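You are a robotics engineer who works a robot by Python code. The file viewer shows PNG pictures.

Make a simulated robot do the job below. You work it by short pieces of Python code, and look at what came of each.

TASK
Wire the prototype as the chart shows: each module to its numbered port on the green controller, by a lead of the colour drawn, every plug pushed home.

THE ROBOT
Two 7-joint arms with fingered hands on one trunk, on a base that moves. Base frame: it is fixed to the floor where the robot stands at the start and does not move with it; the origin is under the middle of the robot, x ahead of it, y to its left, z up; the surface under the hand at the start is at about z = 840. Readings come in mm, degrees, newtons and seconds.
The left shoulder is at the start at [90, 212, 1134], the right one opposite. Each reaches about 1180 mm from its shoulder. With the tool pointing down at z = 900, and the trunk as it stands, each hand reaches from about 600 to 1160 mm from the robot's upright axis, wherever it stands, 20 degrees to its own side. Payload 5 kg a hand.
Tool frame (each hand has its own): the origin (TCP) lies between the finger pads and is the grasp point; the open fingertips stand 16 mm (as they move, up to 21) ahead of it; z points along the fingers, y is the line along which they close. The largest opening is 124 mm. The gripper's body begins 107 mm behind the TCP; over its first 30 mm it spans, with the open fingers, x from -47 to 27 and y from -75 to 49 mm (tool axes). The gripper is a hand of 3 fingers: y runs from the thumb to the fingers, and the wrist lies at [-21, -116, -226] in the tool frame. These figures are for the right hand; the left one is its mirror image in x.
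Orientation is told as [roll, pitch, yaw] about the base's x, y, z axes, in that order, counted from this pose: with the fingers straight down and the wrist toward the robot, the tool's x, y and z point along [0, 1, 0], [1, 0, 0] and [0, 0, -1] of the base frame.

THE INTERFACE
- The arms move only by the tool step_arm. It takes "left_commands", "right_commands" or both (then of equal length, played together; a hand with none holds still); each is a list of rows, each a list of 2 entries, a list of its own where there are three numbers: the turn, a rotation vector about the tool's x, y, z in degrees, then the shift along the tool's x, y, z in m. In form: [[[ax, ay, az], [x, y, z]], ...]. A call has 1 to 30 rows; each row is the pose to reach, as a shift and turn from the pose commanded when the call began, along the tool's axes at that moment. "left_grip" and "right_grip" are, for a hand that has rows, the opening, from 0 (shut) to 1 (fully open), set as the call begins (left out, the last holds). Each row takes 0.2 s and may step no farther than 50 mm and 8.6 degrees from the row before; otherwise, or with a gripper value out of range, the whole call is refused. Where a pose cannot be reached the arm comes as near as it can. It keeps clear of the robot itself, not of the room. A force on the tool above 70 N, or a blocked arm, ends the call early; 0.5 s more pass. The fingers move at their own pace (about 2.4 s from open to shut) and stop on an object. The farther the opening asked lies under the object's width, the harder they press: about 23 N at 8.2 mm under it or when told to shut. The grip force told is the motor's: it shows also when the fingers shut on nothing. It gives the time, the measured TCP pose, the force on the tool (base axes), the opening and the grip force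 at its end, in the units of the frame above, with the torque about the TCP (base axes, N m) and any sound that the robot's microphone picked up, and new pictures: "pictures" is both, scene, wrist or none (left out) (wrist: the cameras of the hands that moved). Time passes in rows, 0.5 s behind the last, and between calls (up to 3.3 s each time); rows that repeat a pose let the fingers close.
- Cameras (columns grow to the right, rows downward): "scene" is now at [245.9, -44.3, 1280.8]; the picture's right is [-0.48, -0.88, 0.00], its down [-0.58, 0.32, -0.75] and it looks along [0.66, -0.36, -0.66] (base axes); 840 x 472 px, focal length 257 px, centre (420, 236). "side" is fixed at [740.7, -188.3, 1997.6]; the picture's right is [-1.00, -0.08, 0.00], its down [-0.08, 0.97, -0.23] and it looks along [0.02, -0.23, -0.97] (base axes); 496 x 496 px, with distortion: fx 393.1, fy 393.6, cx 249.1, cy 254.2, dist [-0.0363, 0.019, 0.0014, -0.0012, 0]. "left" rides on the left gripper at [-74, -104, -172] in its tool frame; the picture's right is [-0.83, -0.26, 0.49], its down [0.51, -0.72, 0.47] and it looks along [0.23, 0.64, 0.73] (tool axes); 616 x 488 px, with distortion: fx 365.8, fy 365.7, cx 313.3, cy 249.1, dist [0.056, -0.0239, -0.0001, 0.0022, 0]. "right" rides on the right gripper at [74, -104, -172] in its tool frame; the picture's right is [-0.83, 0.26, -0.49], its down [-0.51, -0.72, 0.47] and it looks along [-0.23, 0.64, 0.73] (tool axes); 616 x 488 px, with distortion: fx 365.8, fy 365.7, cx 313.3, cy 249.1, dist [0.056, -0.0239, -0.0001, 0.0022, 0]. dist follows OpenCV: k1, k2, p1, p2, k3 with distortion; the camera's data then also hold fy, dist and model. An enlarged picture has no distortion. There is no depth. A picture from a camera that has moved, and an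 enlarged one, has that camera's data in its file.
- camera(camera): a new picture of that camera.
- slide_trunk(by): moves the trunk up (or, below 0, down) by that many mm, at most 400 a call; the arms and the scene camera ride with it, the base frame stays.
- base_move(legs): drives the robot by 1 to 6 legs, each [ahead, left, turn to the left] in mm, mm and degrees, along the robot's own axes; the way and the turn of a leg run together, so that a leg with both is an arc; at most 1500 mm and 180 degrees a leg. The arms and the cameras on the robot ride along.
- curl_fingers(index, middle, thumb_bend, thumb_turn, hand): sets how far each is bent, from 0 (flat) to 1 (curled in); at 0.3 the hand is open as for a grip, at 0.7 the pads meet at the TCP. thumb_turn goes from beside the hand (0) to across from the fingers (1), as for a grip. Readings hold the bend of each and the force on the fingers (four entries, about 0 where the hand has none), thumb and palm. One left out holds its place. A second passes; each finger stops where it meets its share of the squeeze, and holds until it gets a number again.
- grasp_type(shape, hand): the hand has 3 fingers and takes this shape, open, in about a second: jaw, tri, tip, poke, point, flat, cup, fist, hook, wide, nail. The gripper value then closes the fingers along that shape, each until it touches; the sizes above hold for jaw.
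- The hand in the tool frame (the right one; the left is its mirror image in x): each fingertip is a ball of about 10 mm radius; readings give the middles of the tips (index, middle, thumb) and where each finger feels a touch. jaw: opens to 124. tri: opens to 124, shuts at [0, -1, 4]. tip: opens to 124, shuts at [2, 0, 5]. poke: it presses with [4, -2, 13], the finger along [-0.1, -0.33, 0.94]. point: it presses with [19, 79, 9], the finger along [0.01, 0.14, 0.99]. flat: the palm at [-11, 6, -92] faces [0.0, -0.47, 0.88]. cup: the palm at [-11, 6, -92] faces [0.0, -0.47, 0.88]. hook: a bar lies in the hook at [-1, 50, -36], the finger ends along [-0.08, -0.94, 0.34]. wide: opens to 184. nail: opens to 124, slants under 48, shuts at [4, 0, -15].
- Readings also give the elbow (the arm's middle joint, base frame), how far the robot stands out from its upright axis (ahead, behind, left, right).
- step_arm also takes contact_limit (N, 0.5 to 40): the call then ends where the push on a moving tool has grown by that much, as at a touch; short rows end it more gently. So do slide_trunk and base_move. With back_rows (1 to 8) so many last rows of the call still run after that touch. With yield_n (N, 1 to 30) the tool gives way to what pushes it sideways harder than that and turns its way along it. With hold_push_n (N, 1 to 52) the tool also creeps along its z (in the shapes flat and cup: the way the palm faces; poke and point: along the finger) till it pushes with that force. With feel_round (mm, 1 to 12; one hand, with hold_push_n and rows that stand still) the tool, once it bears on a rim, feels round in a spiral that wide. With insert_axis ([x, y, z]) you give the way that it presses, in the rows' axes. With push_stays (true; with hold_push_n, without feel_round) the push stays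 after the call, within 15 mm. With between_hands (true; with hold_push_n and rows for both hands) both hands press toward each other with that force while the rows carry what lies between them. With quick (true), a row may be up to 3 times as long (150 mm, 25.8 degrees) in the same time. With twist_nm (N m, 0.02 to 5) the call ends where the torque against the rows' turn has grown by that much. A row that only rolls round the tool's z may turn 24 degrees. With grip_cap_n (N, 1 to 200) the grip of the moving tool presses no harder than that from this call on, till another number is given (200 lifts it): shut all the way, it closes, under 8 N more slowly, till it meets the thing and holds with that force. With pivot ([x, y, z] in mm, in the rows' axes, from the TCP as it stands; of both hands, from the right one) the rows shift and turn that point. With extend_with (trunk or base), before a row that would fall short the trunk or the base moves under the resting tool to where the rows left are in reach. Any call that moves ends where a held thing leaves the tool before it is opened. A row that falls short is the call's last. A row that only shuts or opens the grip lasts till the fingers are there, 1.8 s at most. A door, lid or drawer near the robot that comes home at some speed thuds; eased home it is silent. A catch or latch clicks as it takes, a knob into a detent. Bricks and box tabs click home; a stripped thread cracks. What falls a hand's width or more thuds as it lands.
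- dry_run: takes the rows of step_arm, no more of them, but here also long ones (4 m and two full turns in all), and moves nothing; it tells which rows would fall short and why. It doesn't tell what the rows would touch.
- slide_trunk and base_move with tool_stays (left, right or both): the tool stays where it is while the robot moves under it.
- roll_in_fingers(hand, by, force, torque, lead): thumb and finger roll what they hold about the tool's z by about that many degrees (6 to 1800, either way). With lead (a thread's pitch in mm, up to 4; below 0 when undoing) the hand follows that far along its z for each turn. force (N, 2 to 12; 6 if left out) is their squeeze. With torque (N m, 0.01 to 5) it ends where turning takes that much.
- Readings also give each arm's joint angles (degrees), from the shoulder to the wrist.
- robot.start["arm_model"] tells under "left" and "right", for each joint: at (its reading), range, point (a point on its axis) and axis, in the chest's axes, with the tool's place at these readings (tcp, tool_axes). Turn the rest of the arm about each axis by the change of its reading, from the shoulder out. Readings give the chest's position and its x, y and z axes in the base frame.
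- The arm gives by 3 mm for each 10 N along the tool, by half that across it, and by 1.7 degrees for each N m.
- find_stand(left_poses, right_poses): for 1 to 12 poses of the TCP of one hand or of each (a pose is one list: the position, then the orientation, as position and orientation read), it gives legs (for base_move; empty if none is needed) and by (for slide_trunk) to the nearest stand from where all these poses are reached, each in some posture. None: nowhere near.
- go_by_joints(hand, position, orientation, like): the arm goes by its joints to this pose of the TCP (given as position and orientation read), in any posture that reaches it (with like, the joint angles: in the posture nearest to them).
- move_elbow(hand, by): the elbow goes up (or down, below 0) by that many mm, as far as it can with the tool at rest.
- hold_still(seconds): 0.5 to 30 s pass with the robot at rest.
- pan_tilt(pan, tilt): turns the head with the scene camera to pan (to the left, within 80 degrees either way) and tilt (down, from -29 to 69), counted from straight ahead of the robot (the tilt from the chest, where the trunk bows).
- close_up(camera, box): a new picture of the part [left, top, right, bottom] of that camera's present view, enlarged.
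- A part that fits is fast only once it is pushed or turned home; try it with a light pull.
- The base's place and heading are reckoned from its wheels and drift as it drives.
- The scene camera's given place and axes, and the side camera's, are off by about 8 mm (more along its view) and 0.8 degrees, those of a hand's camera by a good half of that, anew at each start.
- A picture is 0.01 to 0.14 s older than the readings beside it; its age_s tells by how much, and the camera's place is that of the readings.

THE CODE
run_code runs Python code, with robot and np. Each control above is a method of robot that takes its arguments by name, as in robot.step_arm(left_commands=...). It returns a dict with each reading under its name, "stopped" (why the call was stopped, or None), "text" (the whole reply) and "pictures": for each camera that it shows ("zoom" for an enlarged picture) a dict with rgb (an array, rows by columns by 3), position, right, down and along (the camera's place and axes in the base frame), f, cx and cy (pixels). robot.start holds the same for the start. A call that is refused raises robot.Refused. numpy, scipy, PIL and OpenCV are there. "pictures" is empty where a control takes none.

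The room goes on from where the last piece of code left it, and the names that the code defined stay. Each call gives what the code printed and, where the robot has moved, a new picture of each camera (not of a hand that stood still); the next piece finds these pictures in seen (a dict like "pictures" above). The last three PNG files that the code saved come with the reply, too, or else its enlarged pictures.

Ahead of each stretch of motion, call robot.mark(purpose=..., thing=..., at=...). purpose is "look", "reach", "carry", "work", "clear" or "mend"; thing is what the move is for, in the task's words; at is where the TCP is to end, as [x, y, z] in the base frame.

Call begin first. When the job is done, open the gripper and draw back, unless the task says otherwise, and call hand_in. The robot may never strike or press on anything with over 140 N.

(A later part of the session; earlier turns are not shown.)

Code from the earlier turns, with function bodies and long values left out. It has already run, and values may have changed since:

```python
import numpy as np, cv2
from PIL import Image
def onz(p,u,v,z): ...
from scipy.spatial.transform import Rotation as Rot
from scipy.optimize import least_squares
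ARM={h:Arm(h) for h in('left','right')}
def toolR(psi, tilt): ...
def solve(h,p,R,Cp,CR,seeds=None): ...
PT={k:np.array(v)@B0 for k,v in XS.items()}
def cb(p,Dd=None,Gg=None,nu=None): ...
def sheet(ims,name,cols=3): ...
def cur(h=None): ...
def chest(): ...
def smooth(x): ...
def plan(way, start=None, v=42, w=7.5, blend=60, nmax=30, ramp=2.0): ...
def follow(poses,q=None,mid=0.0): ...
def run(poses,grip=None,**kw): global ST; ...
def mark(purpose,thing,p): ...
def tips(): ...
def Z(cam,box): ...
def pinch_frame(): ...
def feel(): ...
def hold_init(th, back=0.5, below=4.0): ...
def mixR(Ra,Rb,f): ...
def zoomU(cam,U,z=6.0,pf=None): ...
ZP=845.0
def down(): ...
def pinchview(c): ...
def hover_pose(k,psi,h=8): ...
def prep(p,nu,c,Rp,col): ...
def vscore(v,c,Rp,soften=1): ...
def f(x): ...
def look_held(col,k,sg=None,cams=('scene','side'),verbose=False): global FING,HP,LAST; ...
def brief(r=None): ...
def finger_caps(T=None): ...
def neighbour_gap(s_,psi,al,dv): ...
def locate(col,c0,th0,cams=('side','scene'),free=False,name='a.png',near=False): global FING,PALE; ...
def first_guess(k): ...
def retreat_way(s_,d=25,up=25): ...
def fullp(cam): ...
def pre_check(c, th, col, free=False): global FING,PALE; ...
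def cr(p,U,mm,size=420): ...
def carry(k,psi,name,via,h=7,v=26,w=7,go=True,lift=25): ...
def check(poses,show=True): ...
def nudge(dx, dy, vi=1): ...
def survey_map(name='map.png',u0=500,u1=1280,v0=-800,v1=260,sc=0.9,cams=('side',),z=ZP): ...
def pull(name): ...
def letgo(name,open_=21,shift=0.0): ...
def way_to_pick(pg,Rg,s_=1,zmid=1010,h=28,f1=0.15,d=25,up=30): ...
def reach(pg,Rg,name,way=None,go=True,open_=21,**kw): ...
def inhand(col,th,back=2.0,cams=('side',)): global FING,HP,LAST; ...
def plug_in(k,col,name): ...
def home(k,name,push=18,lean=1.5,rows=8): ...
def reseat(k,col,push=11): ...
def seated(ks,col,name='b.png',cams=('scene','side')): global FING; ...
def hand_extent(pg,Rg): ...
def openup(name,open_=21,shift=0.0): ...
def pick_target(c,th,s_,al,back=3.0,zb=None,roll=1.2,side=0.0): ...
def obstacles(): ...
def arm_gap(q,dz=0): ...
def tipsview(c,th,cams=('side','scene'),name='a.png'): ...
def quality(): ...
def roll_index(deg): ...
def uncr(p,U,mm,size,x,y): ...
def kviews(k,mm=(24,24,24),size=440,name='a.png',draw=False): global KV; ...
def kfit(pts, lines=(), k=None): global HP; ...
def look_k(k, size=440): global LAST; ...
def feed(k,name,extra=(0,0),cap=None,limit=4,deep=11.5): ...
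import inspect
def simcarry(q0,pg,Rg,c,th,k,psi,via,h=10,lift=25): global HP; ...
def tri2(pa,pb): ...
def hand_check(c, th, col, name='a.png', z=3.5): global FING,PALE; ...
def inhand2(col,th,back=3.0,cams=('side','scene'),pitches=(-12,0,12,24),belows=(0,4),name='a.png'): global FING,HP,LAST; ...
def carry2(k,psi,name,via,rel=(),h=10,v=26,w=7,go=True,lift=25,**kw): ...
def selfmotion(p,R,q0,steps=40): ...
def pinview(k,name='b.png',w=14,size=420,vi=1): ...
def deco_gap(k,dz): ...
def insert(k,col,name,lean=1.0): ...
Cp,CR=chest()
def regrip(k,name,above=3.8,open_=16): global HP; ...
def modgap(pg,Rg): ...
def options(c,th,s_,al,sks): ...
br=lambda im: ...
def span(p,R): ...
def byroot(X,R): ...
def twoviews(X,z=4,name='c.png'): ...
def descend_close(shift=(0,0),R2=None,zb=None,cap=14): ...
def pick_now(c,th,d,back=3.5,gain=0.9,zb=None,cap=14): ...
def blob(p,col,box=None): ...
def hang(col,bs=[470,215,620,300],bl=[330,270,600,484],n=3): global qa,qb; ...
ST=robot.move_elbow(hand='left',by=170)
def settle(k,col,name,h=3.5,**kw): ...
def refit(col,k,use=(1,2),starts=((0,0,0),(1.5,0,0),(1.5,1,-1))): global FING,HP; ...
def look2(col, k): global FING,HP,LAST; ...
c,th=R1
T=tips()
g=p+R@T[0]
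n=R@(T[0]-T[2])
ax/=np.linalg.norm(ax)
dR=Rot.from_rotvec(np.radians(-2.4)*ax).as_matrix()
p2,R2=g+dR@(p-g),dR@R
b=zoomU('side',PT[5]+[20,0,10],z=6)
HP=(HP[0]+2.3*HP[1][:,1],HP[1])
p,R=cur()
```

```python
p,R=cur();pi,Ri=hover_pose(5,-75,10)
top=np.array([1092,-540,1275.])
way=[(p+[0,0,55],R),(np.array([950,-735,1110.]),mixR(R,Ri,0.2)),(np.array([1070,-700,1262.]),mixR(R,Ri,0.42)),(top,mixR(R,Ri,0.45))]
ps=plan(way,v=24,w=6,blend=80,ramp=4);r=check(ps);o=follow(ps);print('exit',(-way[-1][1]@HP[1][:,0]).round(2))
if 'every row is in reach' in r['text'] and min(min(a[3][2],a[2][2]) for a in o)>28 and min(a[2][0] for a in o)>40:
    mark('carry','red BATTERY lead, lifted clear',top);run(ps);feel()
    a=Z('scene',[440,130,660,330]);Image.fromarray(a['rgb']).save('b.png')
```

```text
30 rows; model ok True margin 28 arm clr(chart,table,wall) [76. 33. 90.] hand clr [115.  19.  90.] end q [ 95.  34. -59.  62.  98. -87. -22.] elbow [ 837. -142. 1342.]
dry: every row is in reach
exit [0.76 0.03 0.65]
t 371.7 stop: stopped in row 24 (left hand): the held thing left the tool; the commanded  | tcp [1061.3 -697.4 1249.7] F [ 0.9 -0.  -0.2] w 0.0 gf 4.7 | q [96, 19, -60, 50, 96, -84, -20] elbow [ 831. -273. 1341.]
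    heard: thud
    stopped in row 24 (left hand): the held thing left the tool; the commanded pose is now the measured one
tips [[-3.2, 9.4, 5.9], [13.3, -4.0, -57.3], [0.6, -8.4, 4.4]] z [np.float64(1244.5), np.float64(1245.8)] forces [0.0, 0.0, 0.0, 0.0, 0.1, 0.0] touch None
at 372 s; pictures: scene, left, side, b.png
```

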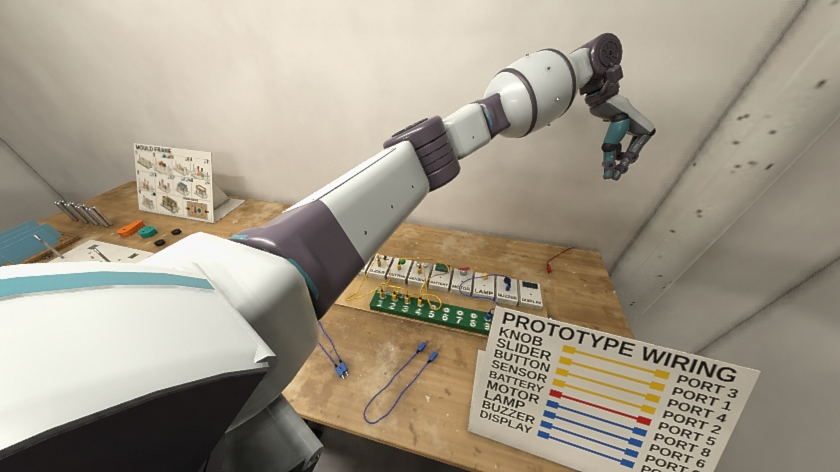

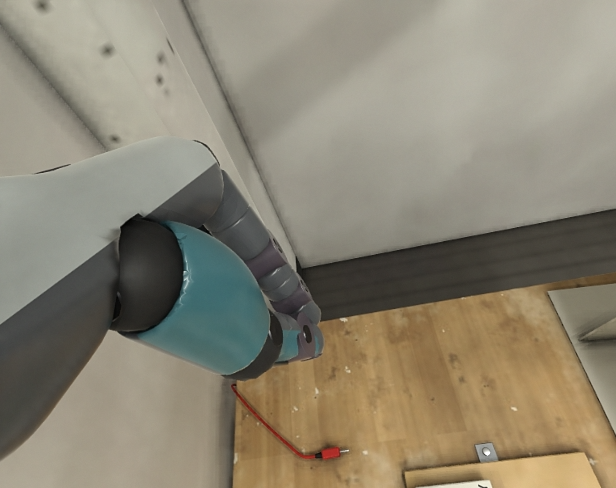

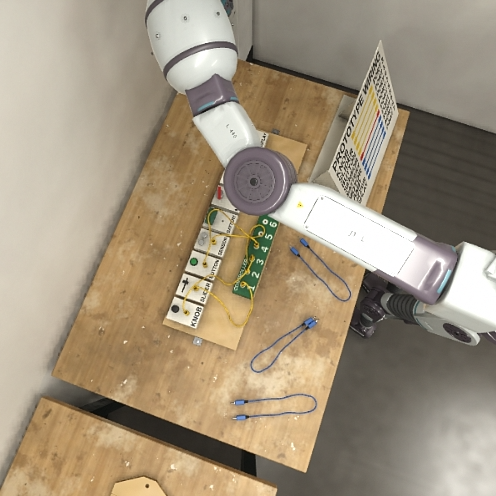

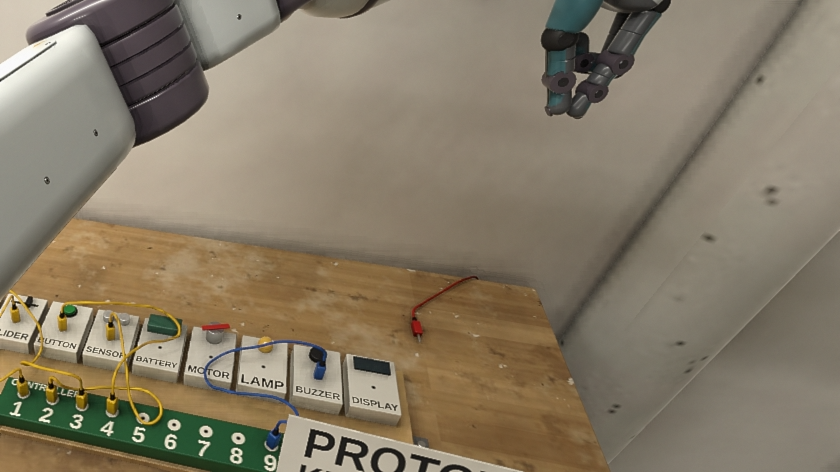

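```python
a=Z('scene',[520,225,620,290]);b=Z('left',[200,350,374,488]);CA,CB=a,b
Image.fromarray(a['rgb']).save('a.png');Image.fromarray(b['rgb']).save('b.png')
q=cb(a);print([onz(q,*px,ZP).round(0) for px in[blob(a,'R')[0]]],blob(a,'R'),blob(b,'R'),onz(cb(b),*blob(b,'R')[0],ZP).round(0))
```

```text
[array([1115., -684.,  845.])] (array([269., 323.]), np.float32(13.1172)) (array([472., 364.]), np.float32(16.235)) [1109. -684.  845.]
at 375 s; pictures: a.png, b.png
```

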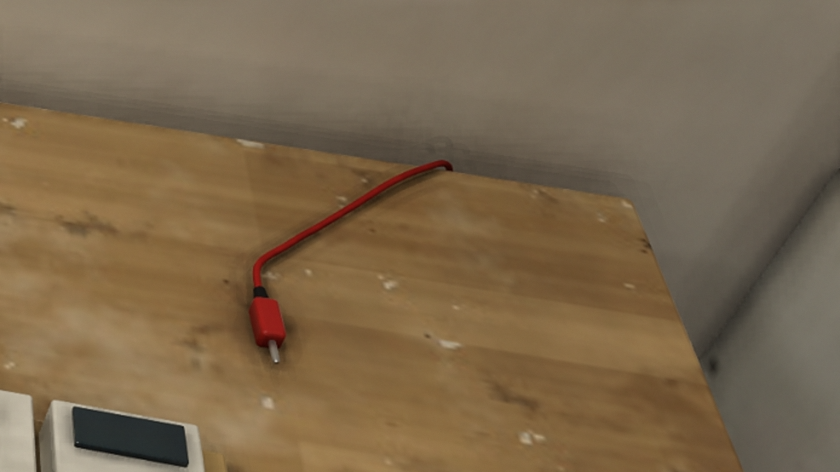

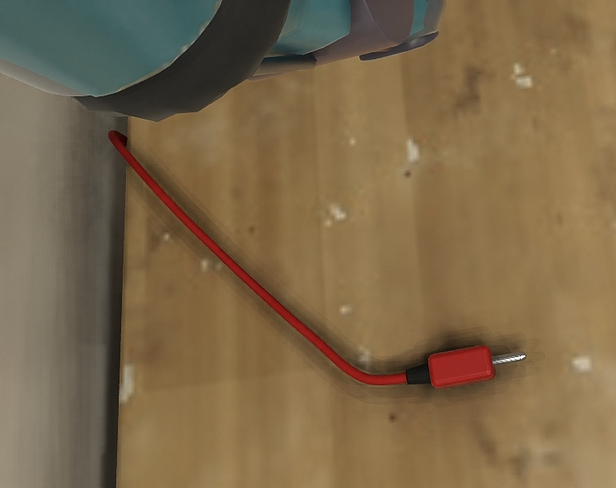

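```python
Ra=locate('R',np.array([1113,-684,ZP]),188,cams=('scene','left'),name='a.png')
c,th=Ra;c[2]=ZP
q=cb(CB);print('edge',onz(q,128,130,840).round(0),onz(q,120,480,840).round(0))
options(c,th-180,1,57,(10,15,20,25,30));options(c,th-180,1,53,(15,20,25))
print('set down');
for X in((1150,-400),(1160,-350),(1150,-450)):
    print(X);options(np.array([*X,ZP]),0,1,57,(-55,-62,-70));options(np.array([*X,ZP]),0,1,57,(88,94,100))
```

```text
plug at [1113.8 -683.2  845.3] th 181.2 change [ 0.8  0.8  0.3 -6.8  0.1 -1. ]
edge [1262. -802.  840.] [1261. -660.  840.]
10 module gap -11 cam [ 903. -621.  880.] [(44, [93.0, -39.0, 186.0], [55, 21, -62, 75, -11, -41, 3], [722.0, -202.0, 1048.0], 23)]
15 module gap -5 cam [ 898. -639.  880.] [(41, [80.0, -39.0, 181.0], [54, 18, -59, 73, -15, -45, 4], [712.0, -221.0, 1037.0], 22)]
20 module gap 8 cam [ 895. -658.  880.] [(39, [68.0, -39.0, 176.0], [53, 16, -57, 72, -18, -49, 6], [702.0, -240.0, 1029.0], 27)]
25 module gap 20 cam [ 893. -677.  880.] [(36, [58.0, -39.0, 171.0], [53, 13, -55, 70, -22, -53, 7], [694.0, -261.0, 1025.0], 32)]
30 module gap 27 cam [ 893. -695.  880.] [(33, [50.0, 18.0, 166.0], [53, 10, -53, 67, -25, -57, 9], [687.0, -283.0, 1023.0], 40)]
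15 module gap -3 cam [ 900. -639.  893.] [(42, [83.0, -26.0, 178.0], [55, 19, -59, 74, -9, -45, 2], [717.0, -219.0, 1043.0], 33)]
20 module gap 8 cam [ 897. -657.  893.] [(39, [71.0, -26.0, 173.0], [54, 16, -56, 72, -13, -49, 4], [708.0, -238.0, 1035.0], 35)]
25 module gap 22 cam [ 895. -676.  893.] [(36, [61.0, -26.0, 168.0], [53, 13, -54, 70, -16, -53, 6], [699.0, -259.0, 1029.0], 39)]
set down
(1150, -400)
-55 module gap 44 cam [1121. -185.  880.] [(47, [311.0, 18.0, 91.0], [61, 44, -63, 49, -37, 66, 13], [754.0, -30.0, 1145.0], 71)]
-62 module gap 50 cam [1148. -184.  880.] [(38, [285.0, 18.0, 64.0], [64, 40, -62, 40, -41, 77, 9], [769.0, -69.0, 1145.0], 81)]
-70 module gap 57 cam [1178. -186.  880.] [(19, [233.0, 18.0, 34.0], [69, 32, -63, 21, -44, 92, 1], [791.0, -143.0, 1157.0], 99)]
88 module gap 0 cam [1037. -589.  880.] [(28, [65.0, -39.0, 78.0], [51, 6, -25, 55, -47, -87, 23], [676.0, -301.0, 1018.0], 3)]
94 module gap 21 cam [1057. -599.  880.] [(25, [50.0, 18.0, 74.0], [54, 4, -24, 48, -48, -90, 27], [689.0, -325.0, 1038.0], 9)]
100 module gap 42 cam [1079. -607.  880.] [(22, [33.0, 18.0, 71.0], [59, 3, -27, 39, -45, -93, 32], [709.0, -344.0, 1068.0], 21)]
(1160, -350)
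-55 module gap 53 cam [1131. -135.  880.] [(43, [317.0, 18.0, 81.0], [60, 45, -60, 45, -39, 72, 11], [751.0, -22.0, 1145.0], 70)]
-62 module gap 60 cam [1158. -134.  880.] [(32, [287.0, 18.0, 54.0], [64, 40, -60, 34, -41, 83, 6], [770.0, -67.0, 1149.0], 86)]
-70 module gap 66 cam [1188. -136.  880.] []
88 module gap 10 cam [1047. -539.  880.] [(30, [96.0, 18.0, 68.0], [48, 9, -22, 59, -46, -85, 20], [673.0, -268.0, 1006.0], 14)]
94 module gap 31 cam [1067. -549.  880.] [(27, [85.0, 18.0, 64.0], [51, 7, -22, 53, -47, -88, 24], [687.0, -289.0, 1024.0], 13)]
100 module gap 52 cam [1089. -557.  880.] [(24, [64.0, 18.0, 61.0], [55, 5, -21, 45, -48, -91, 28], [702.0, -313.0, 1047.0], 19)]
(1150, -450)
-55 module gap 44 cam [1121. -235.  880.] [(47, [294.0, 18.0, 91.0], [64, 42, -67, 49, -36, 63, 14], [765.0, -56.0, 1146.0], 70)]
-62 module gap 50 cam [1148. -234.  880.] [(37, [268.0, 18.0, 64.0], [66, 37, -65, 39, -39, 74, 10], [776.0, -96.0, 1146.0], 83)]
-70 module gap 57 cam [1178. -236.  880.] [(18, [210.0, 18.0, 34.0], [71, 28, -65, 20, -43, 89, 2], [794.0, -172.0, 1158.0], 101)]
88 module gap 1 cam [1037. -639.  880.] [(23, [107.0, -39.0, 78.0], [81, 13, -105, 47, 26, -92, 56], [795.0, -308.0, 1193.0], 45)]
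94 module gap 23 cam [1057. -649.  880.] [(23, [8.0, 18.0, 74.0], [60, 0, -28, 38, -45, -90, 32], [702.0, -368.0, 1073.0], 33)]
100 module gap 46 cam [1079. -657.  880.] [(20, [-24.0, 18.0, 71.0], [66, -3, -28, 24, -44, -90, 38], [718.0, -402.0, 1118.0], 52)]
at 377 s; pictures: a.png
```

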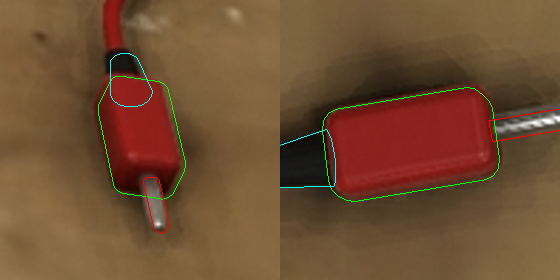

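```python
thr=th-180;pg,Rg=pick_target(c,thr+22,1,57,back=0.5,roll=0.5);print('module gap',modgap(pg,Rg))
p,R=cur()
way=[(pg+[-5,0,150],mixR(R,Rg,0.92)),(pg+[0,0,60],Rg),(pg+[0,0,26],Rg)]
ps=plan(way,v=32,w=7.5,blend=50,ramp=3);r=check(ps);o=follow(ps+[(pg,Rg)]);print(arm_gap(o[-1][4]),o[-1][2],o[-1][3])
if 'every row is in reach' in r['text'] and arm_gap(o[-1][4])[0]>15:
    mark('mend','fallen red lead, its plug on the bench',pg);run(ps,grip=23/124)
    d=tipsview(c,thr,name='b.png');d=hand_check(c,th,'R')
```

```text
module gap 12
17 rows; model ok True margin 32 arm clr(chart,table,wall) [ 85.  60. 106.] hand clr [141. -14. 106.] end q [ 73.  21. -90.  74.  -5. -57.  31.] elbow [ 790. -235. 1152.]
dry: every row is in reach
(59, array([ 872., -562., 1017.]), array([ 956., -528.,  909.])) (np.float64(82.61952947766383), np.float64(33.52910591034754), np.float64(337.16899325729673)) (np.float64(171.02732677544148), np.float64(-40.371228164742774), np.float64(171.53298361101065))
t 383.1 stop:  | tcp [1105.8 -686.9  882.6] F [ 0.3  0.4 -0.1] w 23.6 gf 0.1 | q [73, 21, -90, 74, -6, -57, 30] elbow [ 787. -233. 1149.]
by reading (along, across, up) [-2.6 -0.9 34.1]
pinch from plug centre (along, across, up) [ 4.4  4.1 30.6] | view shift [-0.6  0.2  4. ] | by reading [ 2.6  0.9 34.1]
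at 383 s; pictures: scene, left, side, b.png, a.png
```

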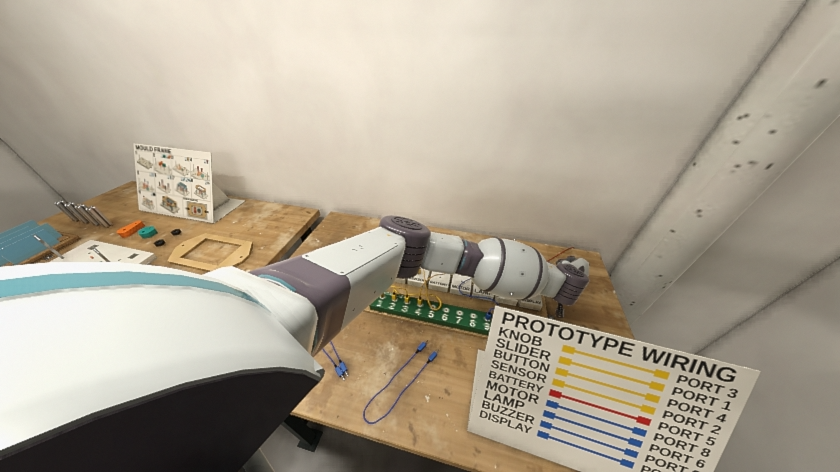

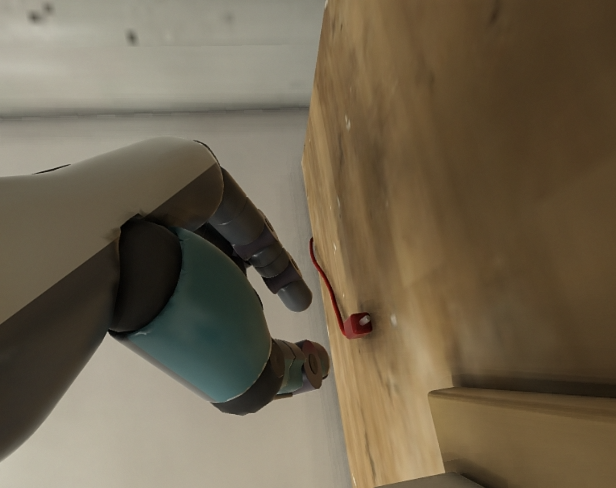

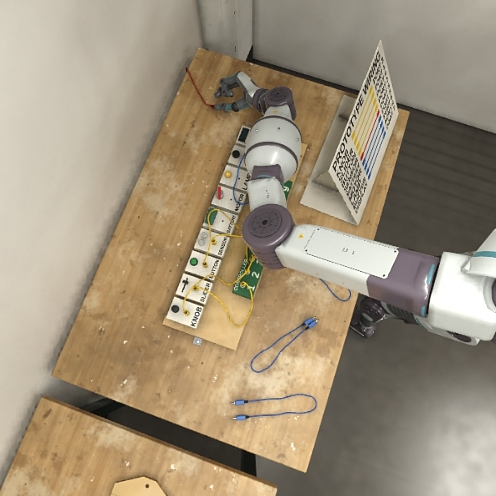

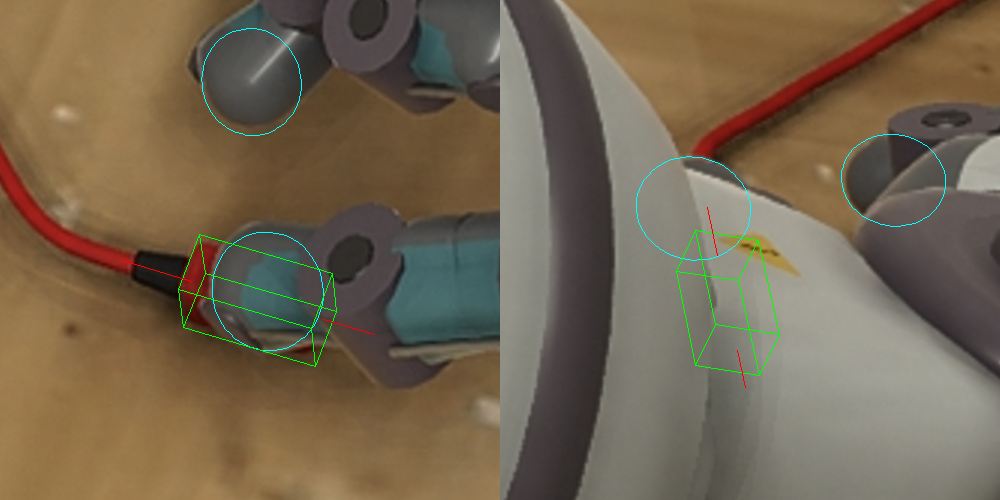

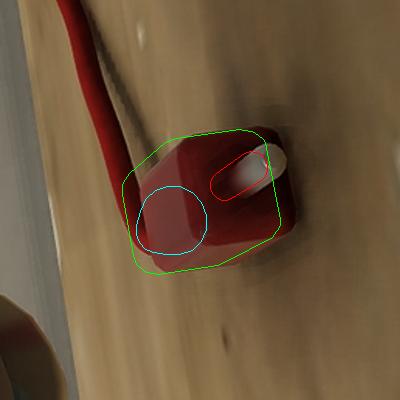

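```python
ok=pick_now(c,thr,np.array([-3.2,-3.4,33]),back=0.5,gain=1.0,cap=14)
```

```text
t 385.8 stop: stopped in row 11 (left hand): the force on the tool changed by as much as  | tcp [1109.1 -683.6  854.2] F [1.2 1.1 2.1] w 21.5 gf 0.0 | q [71, 20, -90, 71, -8, -55, 31] elbow [ 783. -241. 1137.]
tips [[-2.6, 20.7, 4.6], [13.2, -5.2, -56.3], [1.4, -22.1, 3.5]] z [np.float64(851.0), np.float64(851.8)] forces [0.0, 0.1, 0.0, 0.1, 2.3, 0.0] touch [None, None, [-4.5, -26.2, 17.2]]
t 388.0 stop:  | tcp [1109.6 -683.9  854.2] F [0.8 0.  2.8] w 8.5 gf 14.1 | q [71, 20, -90, 71, -8, -55, 32] elbow [ 780. -240. 1137.]
tips [[-2.3, 11.9, 5.3], [12.8, -3.2, -70.6], [0.0, -14.6, 3.8]] z [np.float64(850.4), np.float64(851.0)] forces [14.6, 0.0, 0.0, 0.1, 11.6, 0.0] touch [[-3.3, 7.7, 8.3], None, [-1.0, -7.1, 2.2]]
held True
touches below the pinch line [ 2.9 -0.8] pinch height 850.7
at 388 s; pictures: scene, left, side, a.png
```

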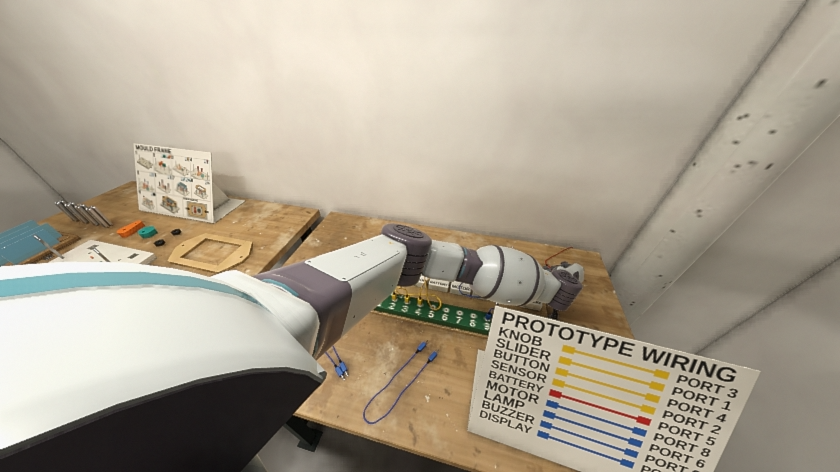

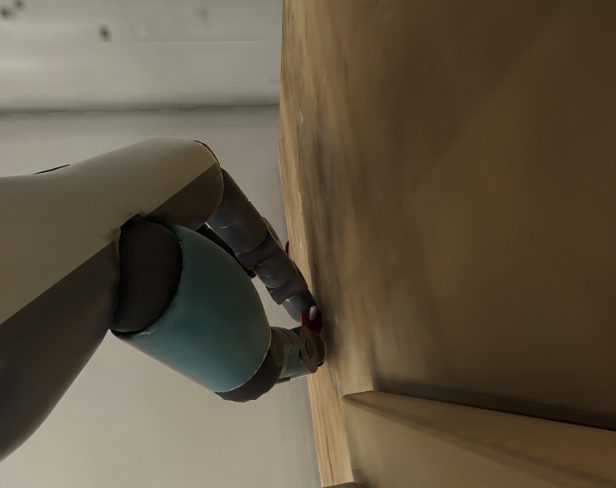

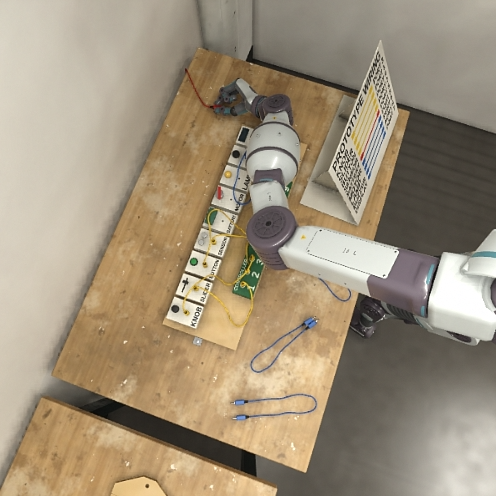

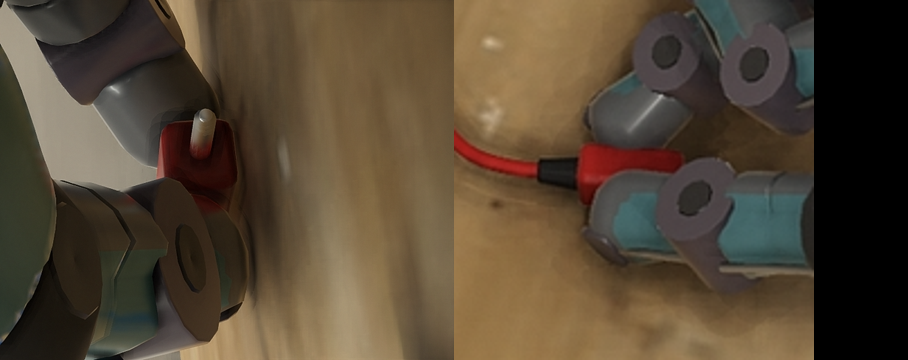

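```python
p,R=cur();cs=np.array([1150,-285,ZP]);ps_,Rs=pick_target(cs,-62,1,57,back=0.5,roll=0.5)
way=[(p+[0,0,70],R),(np.array([1112,-640,1010.]),mixR(R,Rs,0.15)),(np.array([1135,-470,1045.]),mixR(R,Rs,0.72)),(ps_+[0,-25,140],Rs),(ps_+[0,0,30],Rs)]
ps=plan(way,v=24,w=6.5,blend=60,ramp=3);r=check(ps);o=follow(ps+[(ps_,Rs)]);print([arm_gap(a[4])[0] for a in o[::3]],arm_gap(o[-1][4]),np.degrees(o[-1][4]).round())
if 'every row is in reach' in r['text'] and min(min(a[3][2],a[2][2]) for a in o)>28:
    mark('mend','draw the red lead back onto the bench',ps_+[0,0,30]);run(ps);feel();survey_map()
```

```text
29 rows; model ok True margin 15 arm clr(chart,table,wall) [84. 36. 62.] hand clr [144. -38.  62.] end q [  88.   46. -129.   39.   14.   81.  -11.] elbow [ 803.  -40. 1262.]
dry: every row is in reach
[59, 98, 145, 180, 198, 222, 222, 216, 174, 131] (102, array([1097.,  -66., 1036.]), array([995., -95., 879.])) [  83.   43. -128.   33.   16.   84.  -12.]
t 394.3 stop:  | tcp [1145.6 -283.7  883.3] F [0.7 0.1 0. ] w 10.1 gf 6.0 | q [84, 47, -120, 39, 6, 81, -8] elbow [ 797.  -33. 1244.]
tips [[-2.3, 11.9, 5.3], [12.8, -3.2, -70.6], [0.8, -16.0, 3.3]] z [np.float64(879.4), np.float64(880.9)] forces [5.2, 0.1, 0.0, 0.0, 5.3, 0.0] touch [[-2.4, 5.1, 5.6], None, [-1.9, -6.4, 2.9]]
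at 395 s; pictures: scene, left, side, map.png
```

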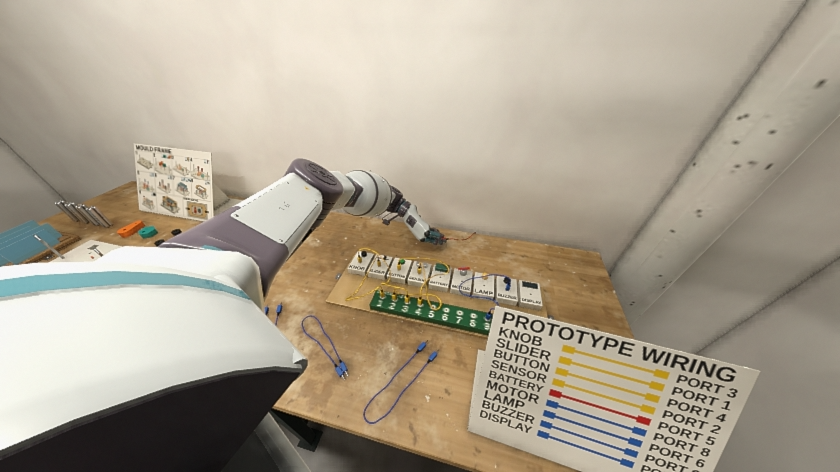

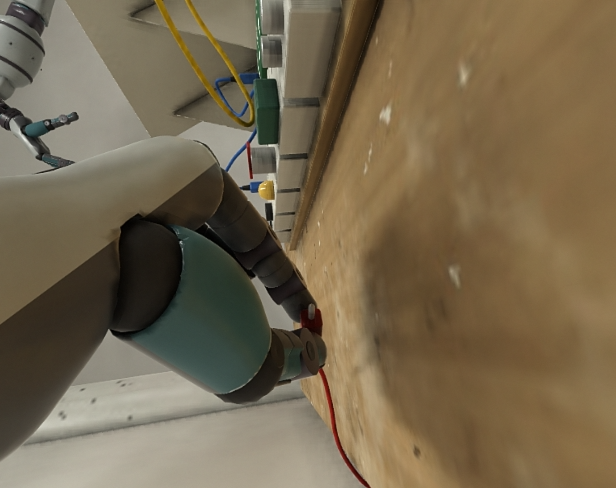

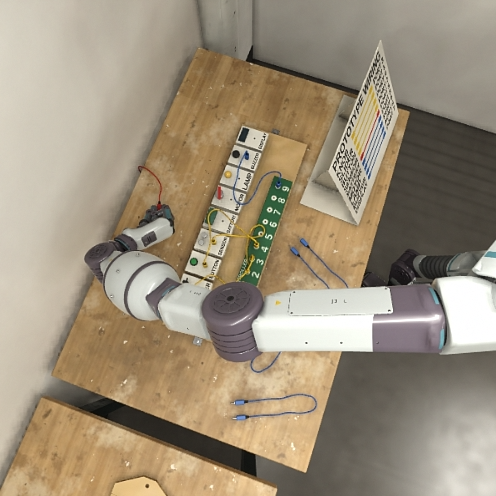

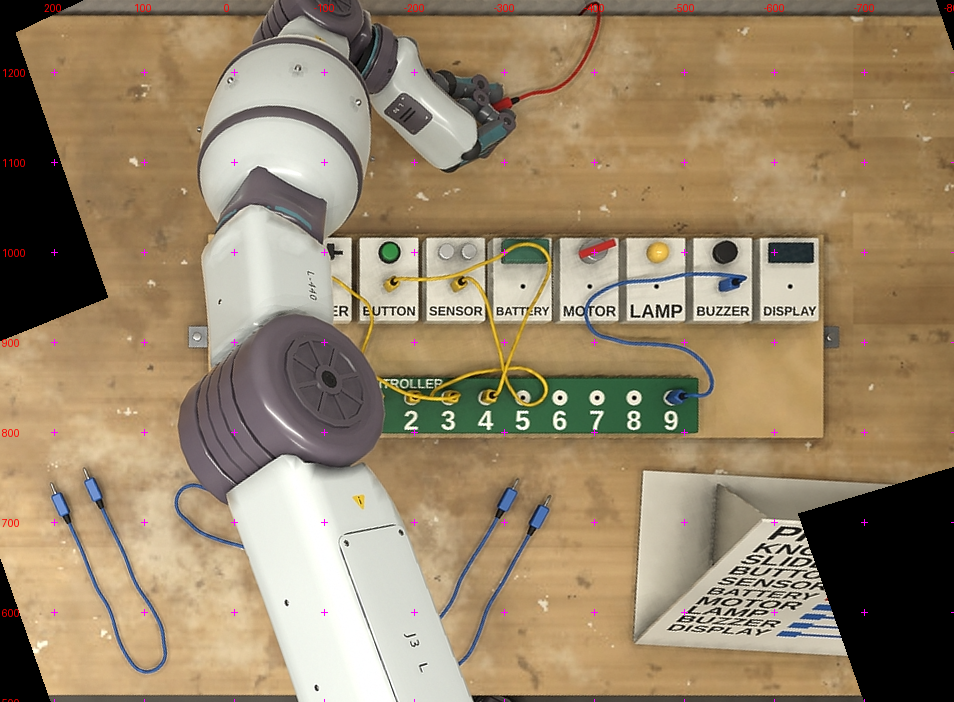

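```python
p,R=cur();m,Rq=pinch_frame();Rtop=toolR(-35-90,38)@Rq.T;top=np.array([1140,-530,1345.])
way=[(np.array([1140,-400,1000.]),mixR(R,Rtop,0.4)),(np.array([1140,-515,1170.]),mixR(R,Rtop,0.9)),(top,Rtop)]
ps=plan(way,v=24,w=6.5,blend=80,ramp=4);r=check(ps);o=follow(ps)
if 'every row is in reach' in r['text'] and min(min(a[3][2],a[2][2]) for a in o)>28:
    mark('mend','lift the red lead out from behind the bench',top);run(ps,grip=0.0,grip_cap_n=16);feel()
    a=Z('scene',[440,100,660,320]);Image.fromarray(a['rgb']).save('b.png')
```

```text
27 rows; model ok True margin 6 arm clr(chart,table,wall) [333. 122.  61.] hand clr [352.  48.  61.] end q [ 140.   37. -141.   73.   -2.   46.   62.] elbow [ 767.  -81. 1593.]
dry: every row is in reach
t 403.5 stop:  | tcp [1139.5 -528.1 1344.9] F [-0.3  0.2 -0.9] w 9.6 gf 6.9 | q [132, 43, -124, 74, -21, 48, 74] elbow [ 781.  -53. 1540.]
tips [[-3.4, 10.8, 5.0], [12.8, -3.2, -70.6], [1.5, -16.7, 2.5]] z [np.float64(1339.8), np.float64(1342.5)] forces [6.3, 0.0, 0.0, 0.0, 6.4, 0.0] touch [[-2.8, 3.6, 3.6], None, [-0.2, -6.3, 4.5]]
at 404 s; pictures: scene, left, side, b.png
```

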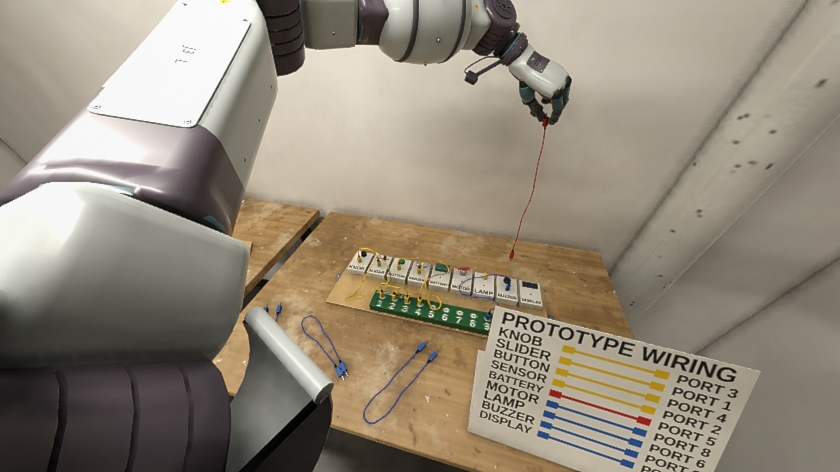

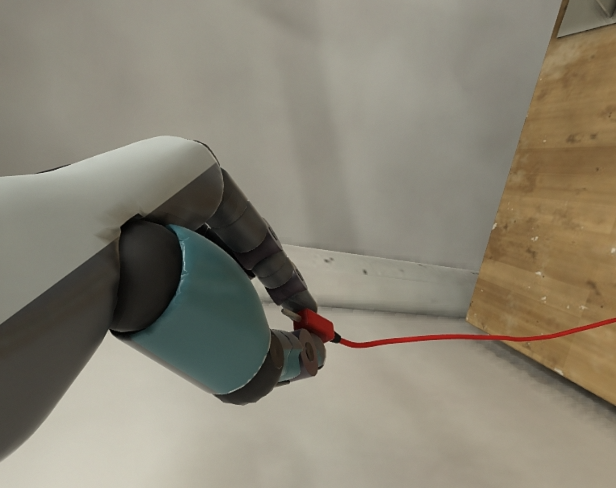

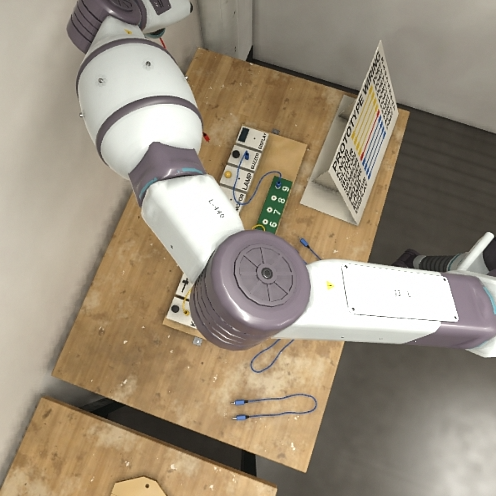

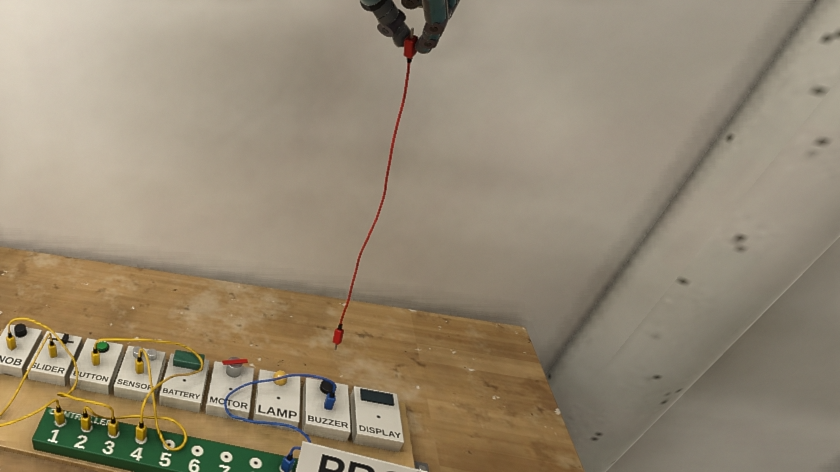

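```python
a=Z('scene',[480,225,560,275]);b=Z('side',[170,100,250,180]);qa,qb=cb(a),cb(b);print(blob(a,'R'),blob(b,'R'));print(tri2(blob(a,'R')[0],blob(b,'R')[0]))
sheet([Image.fromarray(a['rgb']),Image.fromarray(b['rgb'])],'a.png',2)
p,R=cur();cs=np.array([1155,-75,ZP]);pe,Re=pick_target(cs,95,1,57,back=1.0,roll=0.5);print('module gap',modgap(pe,Re))
pre=plan([(np.array([1186,-545,1338.]),R)],v=9,ramp=2)
way=[(np.array([1184,-540,1300.]),mixR(R,Re,0.03)),(np.array([1160,-400,1215.]),mixR(R,Re,0.55)),(np.array([1152,-215,1050.]),mixR(R,Re,0.97)),(pe+[0,-45,62],Re),(pe+[0,-12,16],Re),(pe+[0,0,5],Re)]
ps=pre+plan(way,start=pre[-1],v=26,w=7.5,blend=50,ramp=3);r=check(ps);o=follow(ps+[(pe,Re)]);print([(round(a[1]),round(a[3][2]),arm_gap(a[4])[0]) for a in o[::2]],arm_gap(o[-1][4]),np.degrees(o[-1][4]).round())
```

```text
(array([332., 201.]), np.float32(18.0186)) (array([0., 0.]), np.float32(0.0))
(array([1254., -591.,  839.]), array([ 89.8, -42. ,  -9.3, 122.6]))
module gap 29
38 rows; model ok False margin 0 arm clr(chart,table,wall) [256. 133.  77.] hand clr [264.  22.  70.] end q [  40.   47.  -19.   74. -164.   75.  172.] elbow [ 679.   32. 1087.]
dry: left hand would fall short: row 17, 18, 19, 20, 21, 22, 23, 24, 25, 26, 27, 28, 29, 30 (row 17: joint 5, 7 at its end (1 is at the shoulder); short by 18.0 mm and 5.0 degrees; another posture of the arm reaches the last pose; with extend_with the robot looks for a place from which the rows are in reach)
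[(23, 122, 527), (23, 109, 523), (24, 93, 518), (25, 80, 513), (24, 83, 511), (16, 103, 505), (5, 119, 491), (0, 113, 467), (3, 106, 345), (5, 98, 215), (0, 91, 213), (0, 84, 213), (0, 78, 214), (0, 74, 217), (0, 72, 217), (0, 71, 208), (0, 70, 191), (0, 70, 158), (0, 70, 123), (0, 70, 112)] (112, array([ 968.,  -82., 1096.]), array([957., -95., 909.])) [  40.   46.  -19.   74. -164.   75.  172.]
at 408 s; pictures: scene, side, a.png
```

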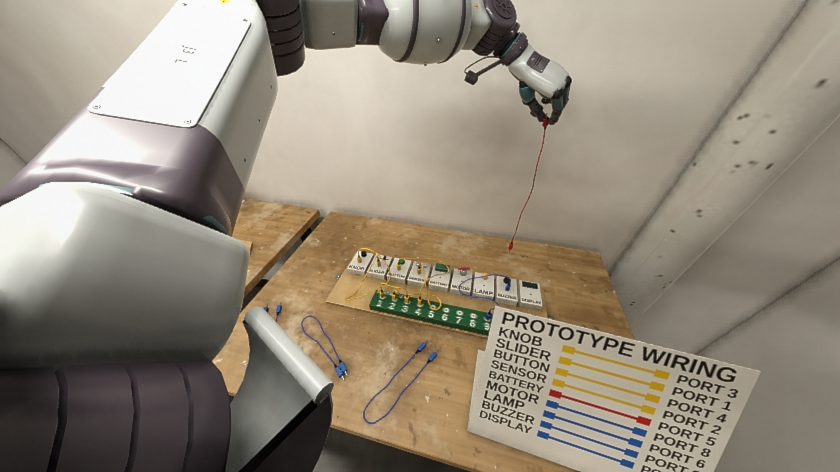

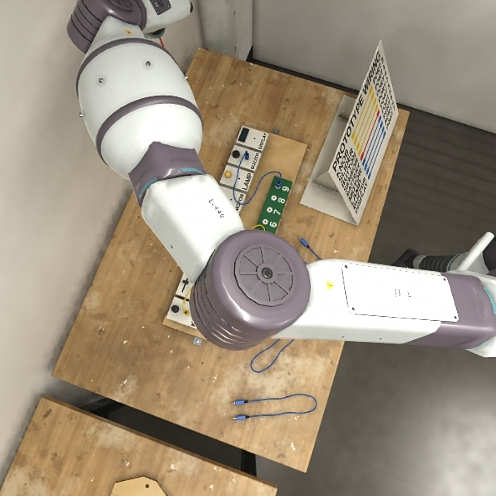

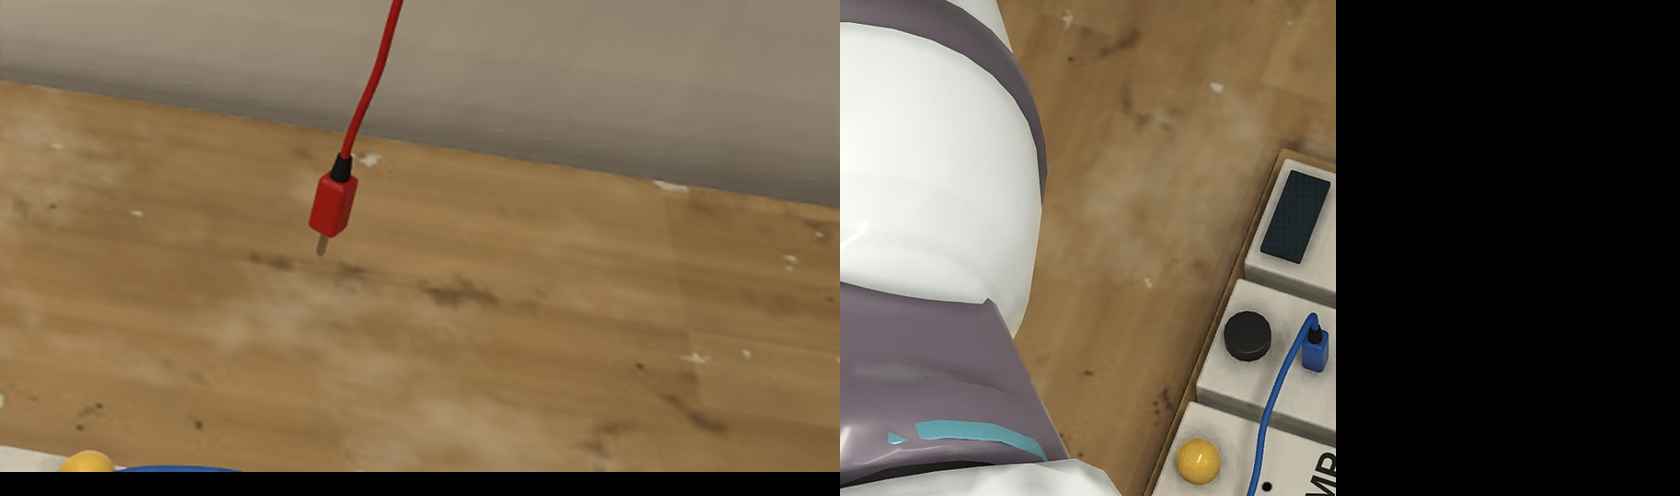

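```python
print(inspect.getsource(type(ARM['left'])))
Cp,CR=chest()
for o in solve('left',pe,Re,Cp,CR): print(np.degrees(o[1]).round(),round(o[0]),o[3].round())
```

```text
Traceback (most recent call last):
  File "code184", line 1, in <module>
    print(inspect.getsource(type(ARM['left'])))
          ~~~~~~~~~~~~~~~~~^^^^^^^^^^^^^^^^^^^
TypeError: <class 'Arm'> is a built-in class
at 408 s; pictures: none, as the robot has not moved
```

```python
A=ARM['left']; print([n for n in dir(A) if not n.startswith('_')])
Cp,CR=chest()
for o in solve('left',pe,Re,Cp,CR): print(np.degrees(o[1]).round(),round(o[0]),o[3].round())
```

```text
['Rt', 'at', 'ax', 'fk', 'h', 'ik', 'lim', 'pt', 'tcp']
[ 34.  22.  -4.  73. -43. -77.  13.] 38 [ 627. -121.  972.]
[ 35.  25.  -8.  73. -39. -79.  15.] 36 [ 634. -102.  981.]
[ 36.  28. -14.  73. -35. -82.  18.] 33 [643. -82. 993.]
[  89.  -14.  122.   73.  -43.   18. -103.] 9 [ 745. -462. 1249.]
[ 47. -10.  47.  73. -84. -44.  -6.] 13 [ 613. -370.  994.]
[  34.   20.   -0.   73.  134.   76. -169.] 3 [ 622. -137.  966.]
at 408 s; pictures: none, as the robot has not moved
```

```python
def FK(q):
    Cp,CR=chest();t,Rr,_,_=ARM['left'].fk(q);return Cp+CR@t,CR@Rr
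def jway(q0,q1,pts):
    # pts: (position, share of the joint move); the wrist follows the joints, the arm makes the position
    out=[]
    for X,f in pts:
        qf=q0+(q1-q0)*f
        s=least_squares(lambda d:np.r_[FK(qf+np.r_[d,0,0,0])[0]-X,d*3],np.zeros(4));out.append((np.array(X,float),FK(qf+np.r_[s.x,0,0,0])[1]))
    return out
q0=np.radians(ST['left_joint angles']);sm=selfmotion(pe,Re,solve('left',pe,Re,Cp,CR)[0][1],steps=30)
q1=min(sm,key=lambda a:abs(a[2][2]-1190))[1];print(np.degrees(q1).round(),arm_gap(q1))
way=jway(q0,q1,[((1183,-545,1336),0.0),((1183,-538,1298),0.04),((1176,-480,1262),0.2),((1166,-420,1222),0.36),((1160,-360,1180),0.52),((1155,-295,1125),0.68),((1152,-230,1060),0.84)])
way+=[(pe+[0,-85,115],mixR(way[-1][1],Re,0.8)),(pe+[0,-45,58],Re),(pe+[0,-12,16],Re),(pe+[0,0,5],Re)]
for X,Rr in way: print(X.round(),'z',Rr[:,2].round(2),'y',Rr[:,1].round(2))
pre=plan(way[:1],v=9,ramp=2)
ps=pre+plan(way[1:],start=pre[-1],v=26,w=7.5,blend=40,ramp=3);r=check(ps);o=follow(ps+[(pe,Re)])
for a in o[::3]: print(np.degrees(a[4]).round(),round(a[1]),round(min(a[3][2],a[2][2])),arm_gap(a[4])[0])
```

```text
[ 70.  51. -88.  73.  12. -89.  54.] (41, array([1016., -241., 1007.]), array([ 957., -239.,  909.]))
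[1183. -545. 1336.] z [ 0.51 -0.34 -0.79] y [-0.49 -0.87  0.06]
[1183. -538. 1298.] z [ 0.51 -0.36 -0.78] y [-0.45 -0.88  0.11]
[1176. -480. 1262.] z [ 0.61 -0.42 -0.67] y [-0.23 -0.9   0.36]
[1166. -420. 1222.] z [ 0.7  -0.34 -0.62] y [ 0.04 -0.86  0.52]
[1160. -360. 1180.] z [ 0.75 -0.14 -0.64] y [ 0.33 -0.76  0.55]
[1155. -295. 1125.] z [ 0.71  0.13 -0.69] y [ 0.6  -0.63  0.49]
[1152. -230. 1060.] z [ 0.54  0.43 -0.72] y [ 0.83 -0.42  0.36]
[1153. -164.  970.] z [ 0.09  0.79 -0.6 ] y [ 0.99 -0.02  0.12]
[1153. -124.  913.] z [-0.04  0.84 -0.54] y [0.99 0.1  0.08]
[1153.  -91.  871.] z [-0.04  0.84 -0.54] y [0.99 0.1  0.08]
[1153.  -79.  860.] z [-0.04  0.84 -0.54] y [0.99 0.1  0.08]
38 rows; model ok True margin 20 arm clr(chart,table,wall) [248.  39.  93.] hand clr [247.  22.  70.] end q [  92.   46. -127.   73.   32.  -83.   69.] elbow [ 809.  -40. 1289.]
dry: every row is in reach
[ 132.   43. -124.   73.  -21.   48.   74.] 23 123 527
[ 131.   41. -124.   70.  -21.   48.   74.] 23 109 524
[ 130.   39. -124.   66.  -21.   48.   74.] 23 94 521
[ 128.   40. -124.   67.  -21.   45.   73.] 23 94 515
[ 124.   52. -121.   82.  -17.   26.   72.] 26 108 438
[ 116.   64. -115.   96.  -13.    3.   71.] 32 124 356
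[ 114.   69. -116.  105.  -10.  -20.   72.] 31 121 304
[ 114.   70. -121.  109.   -3.  -40.   71.] 26 115 270
[ 112.   67. -123.  109.    5.  -58.   70.] 24 105 238
[ 108.   59. -124.  102.   17.  -75.   69.] 23 91 200
[ 102.   50. -125.   88.   30.  -87.   67.] 22 76 153
[  96.   46. -126.   77.   34.  -88.   67.] 21 70 94
[  92.   46. -127.   74.   32.  -84.   69.] 20 70 58
at 408 s; pictures: scene, side
```

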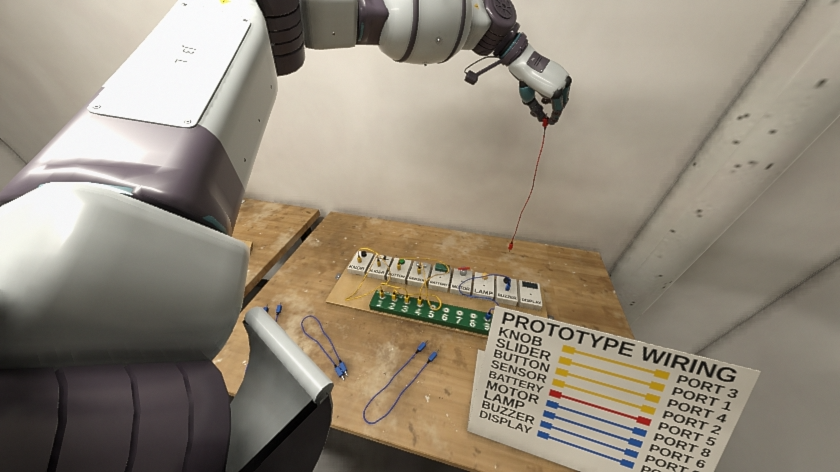

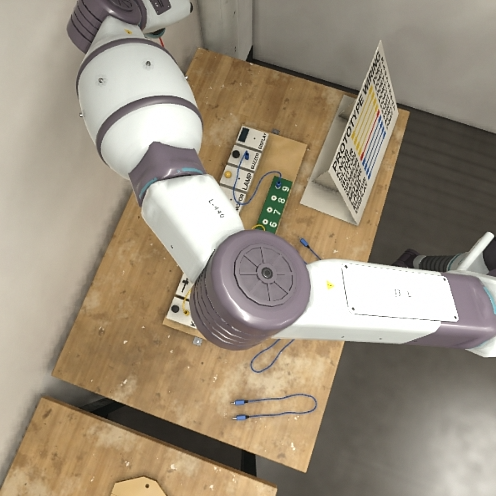

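```python
ps=pre+plan(way[1:-2],start=pre[-1],v=26,w=7.5,blend=40,ramp=3);r=check(ps)
if 'every row is in reach' in r['text']:
    mark('mend','lay the red lead along the bench',pe);run(ps);feel()
    a=Z('left',[245,265,395,384]);b=zoomU('side',cur()[0],z=5);sheet([Image.fromarray(a['rgb']),Image.fromarray(b['rgb'])],'a.png',2);survey_map()
```

```text
35 rows; model ok True margin 22 arm clr(chart,table,wall) [248.  92.  93.] hand clr [248.  75.  70.] end q [  96.   46. -125.   78.   34.  -88.   66.] elbow [ 815.  -48. 1316.]
dry: every row is in reach
t 416.0 stop:  | tcp [1152.4 -121.8  913.5] F [ 1.  -0.  -0.2] w 7.5 gf 7.5 | q [95, 46, -124, 78, 33, -89, 66] elbow [ 812.  -41. 1313.]
tips [[-2.7, 12.3, 5.2], [12.8, -3.2, -70.6], [0.3, -14.7, 3.0]] z [np.float64(909.4), np.float64(911.0)] forces [5.9, 0.0, 0.0, 0.1, 6.0, 0.0] touch [[-2.9, 4.9, 4.9], None, [-1.1, -6.8, 3.8]]
at 416 s; pictures: scene, left, side, a.png, map.png
```

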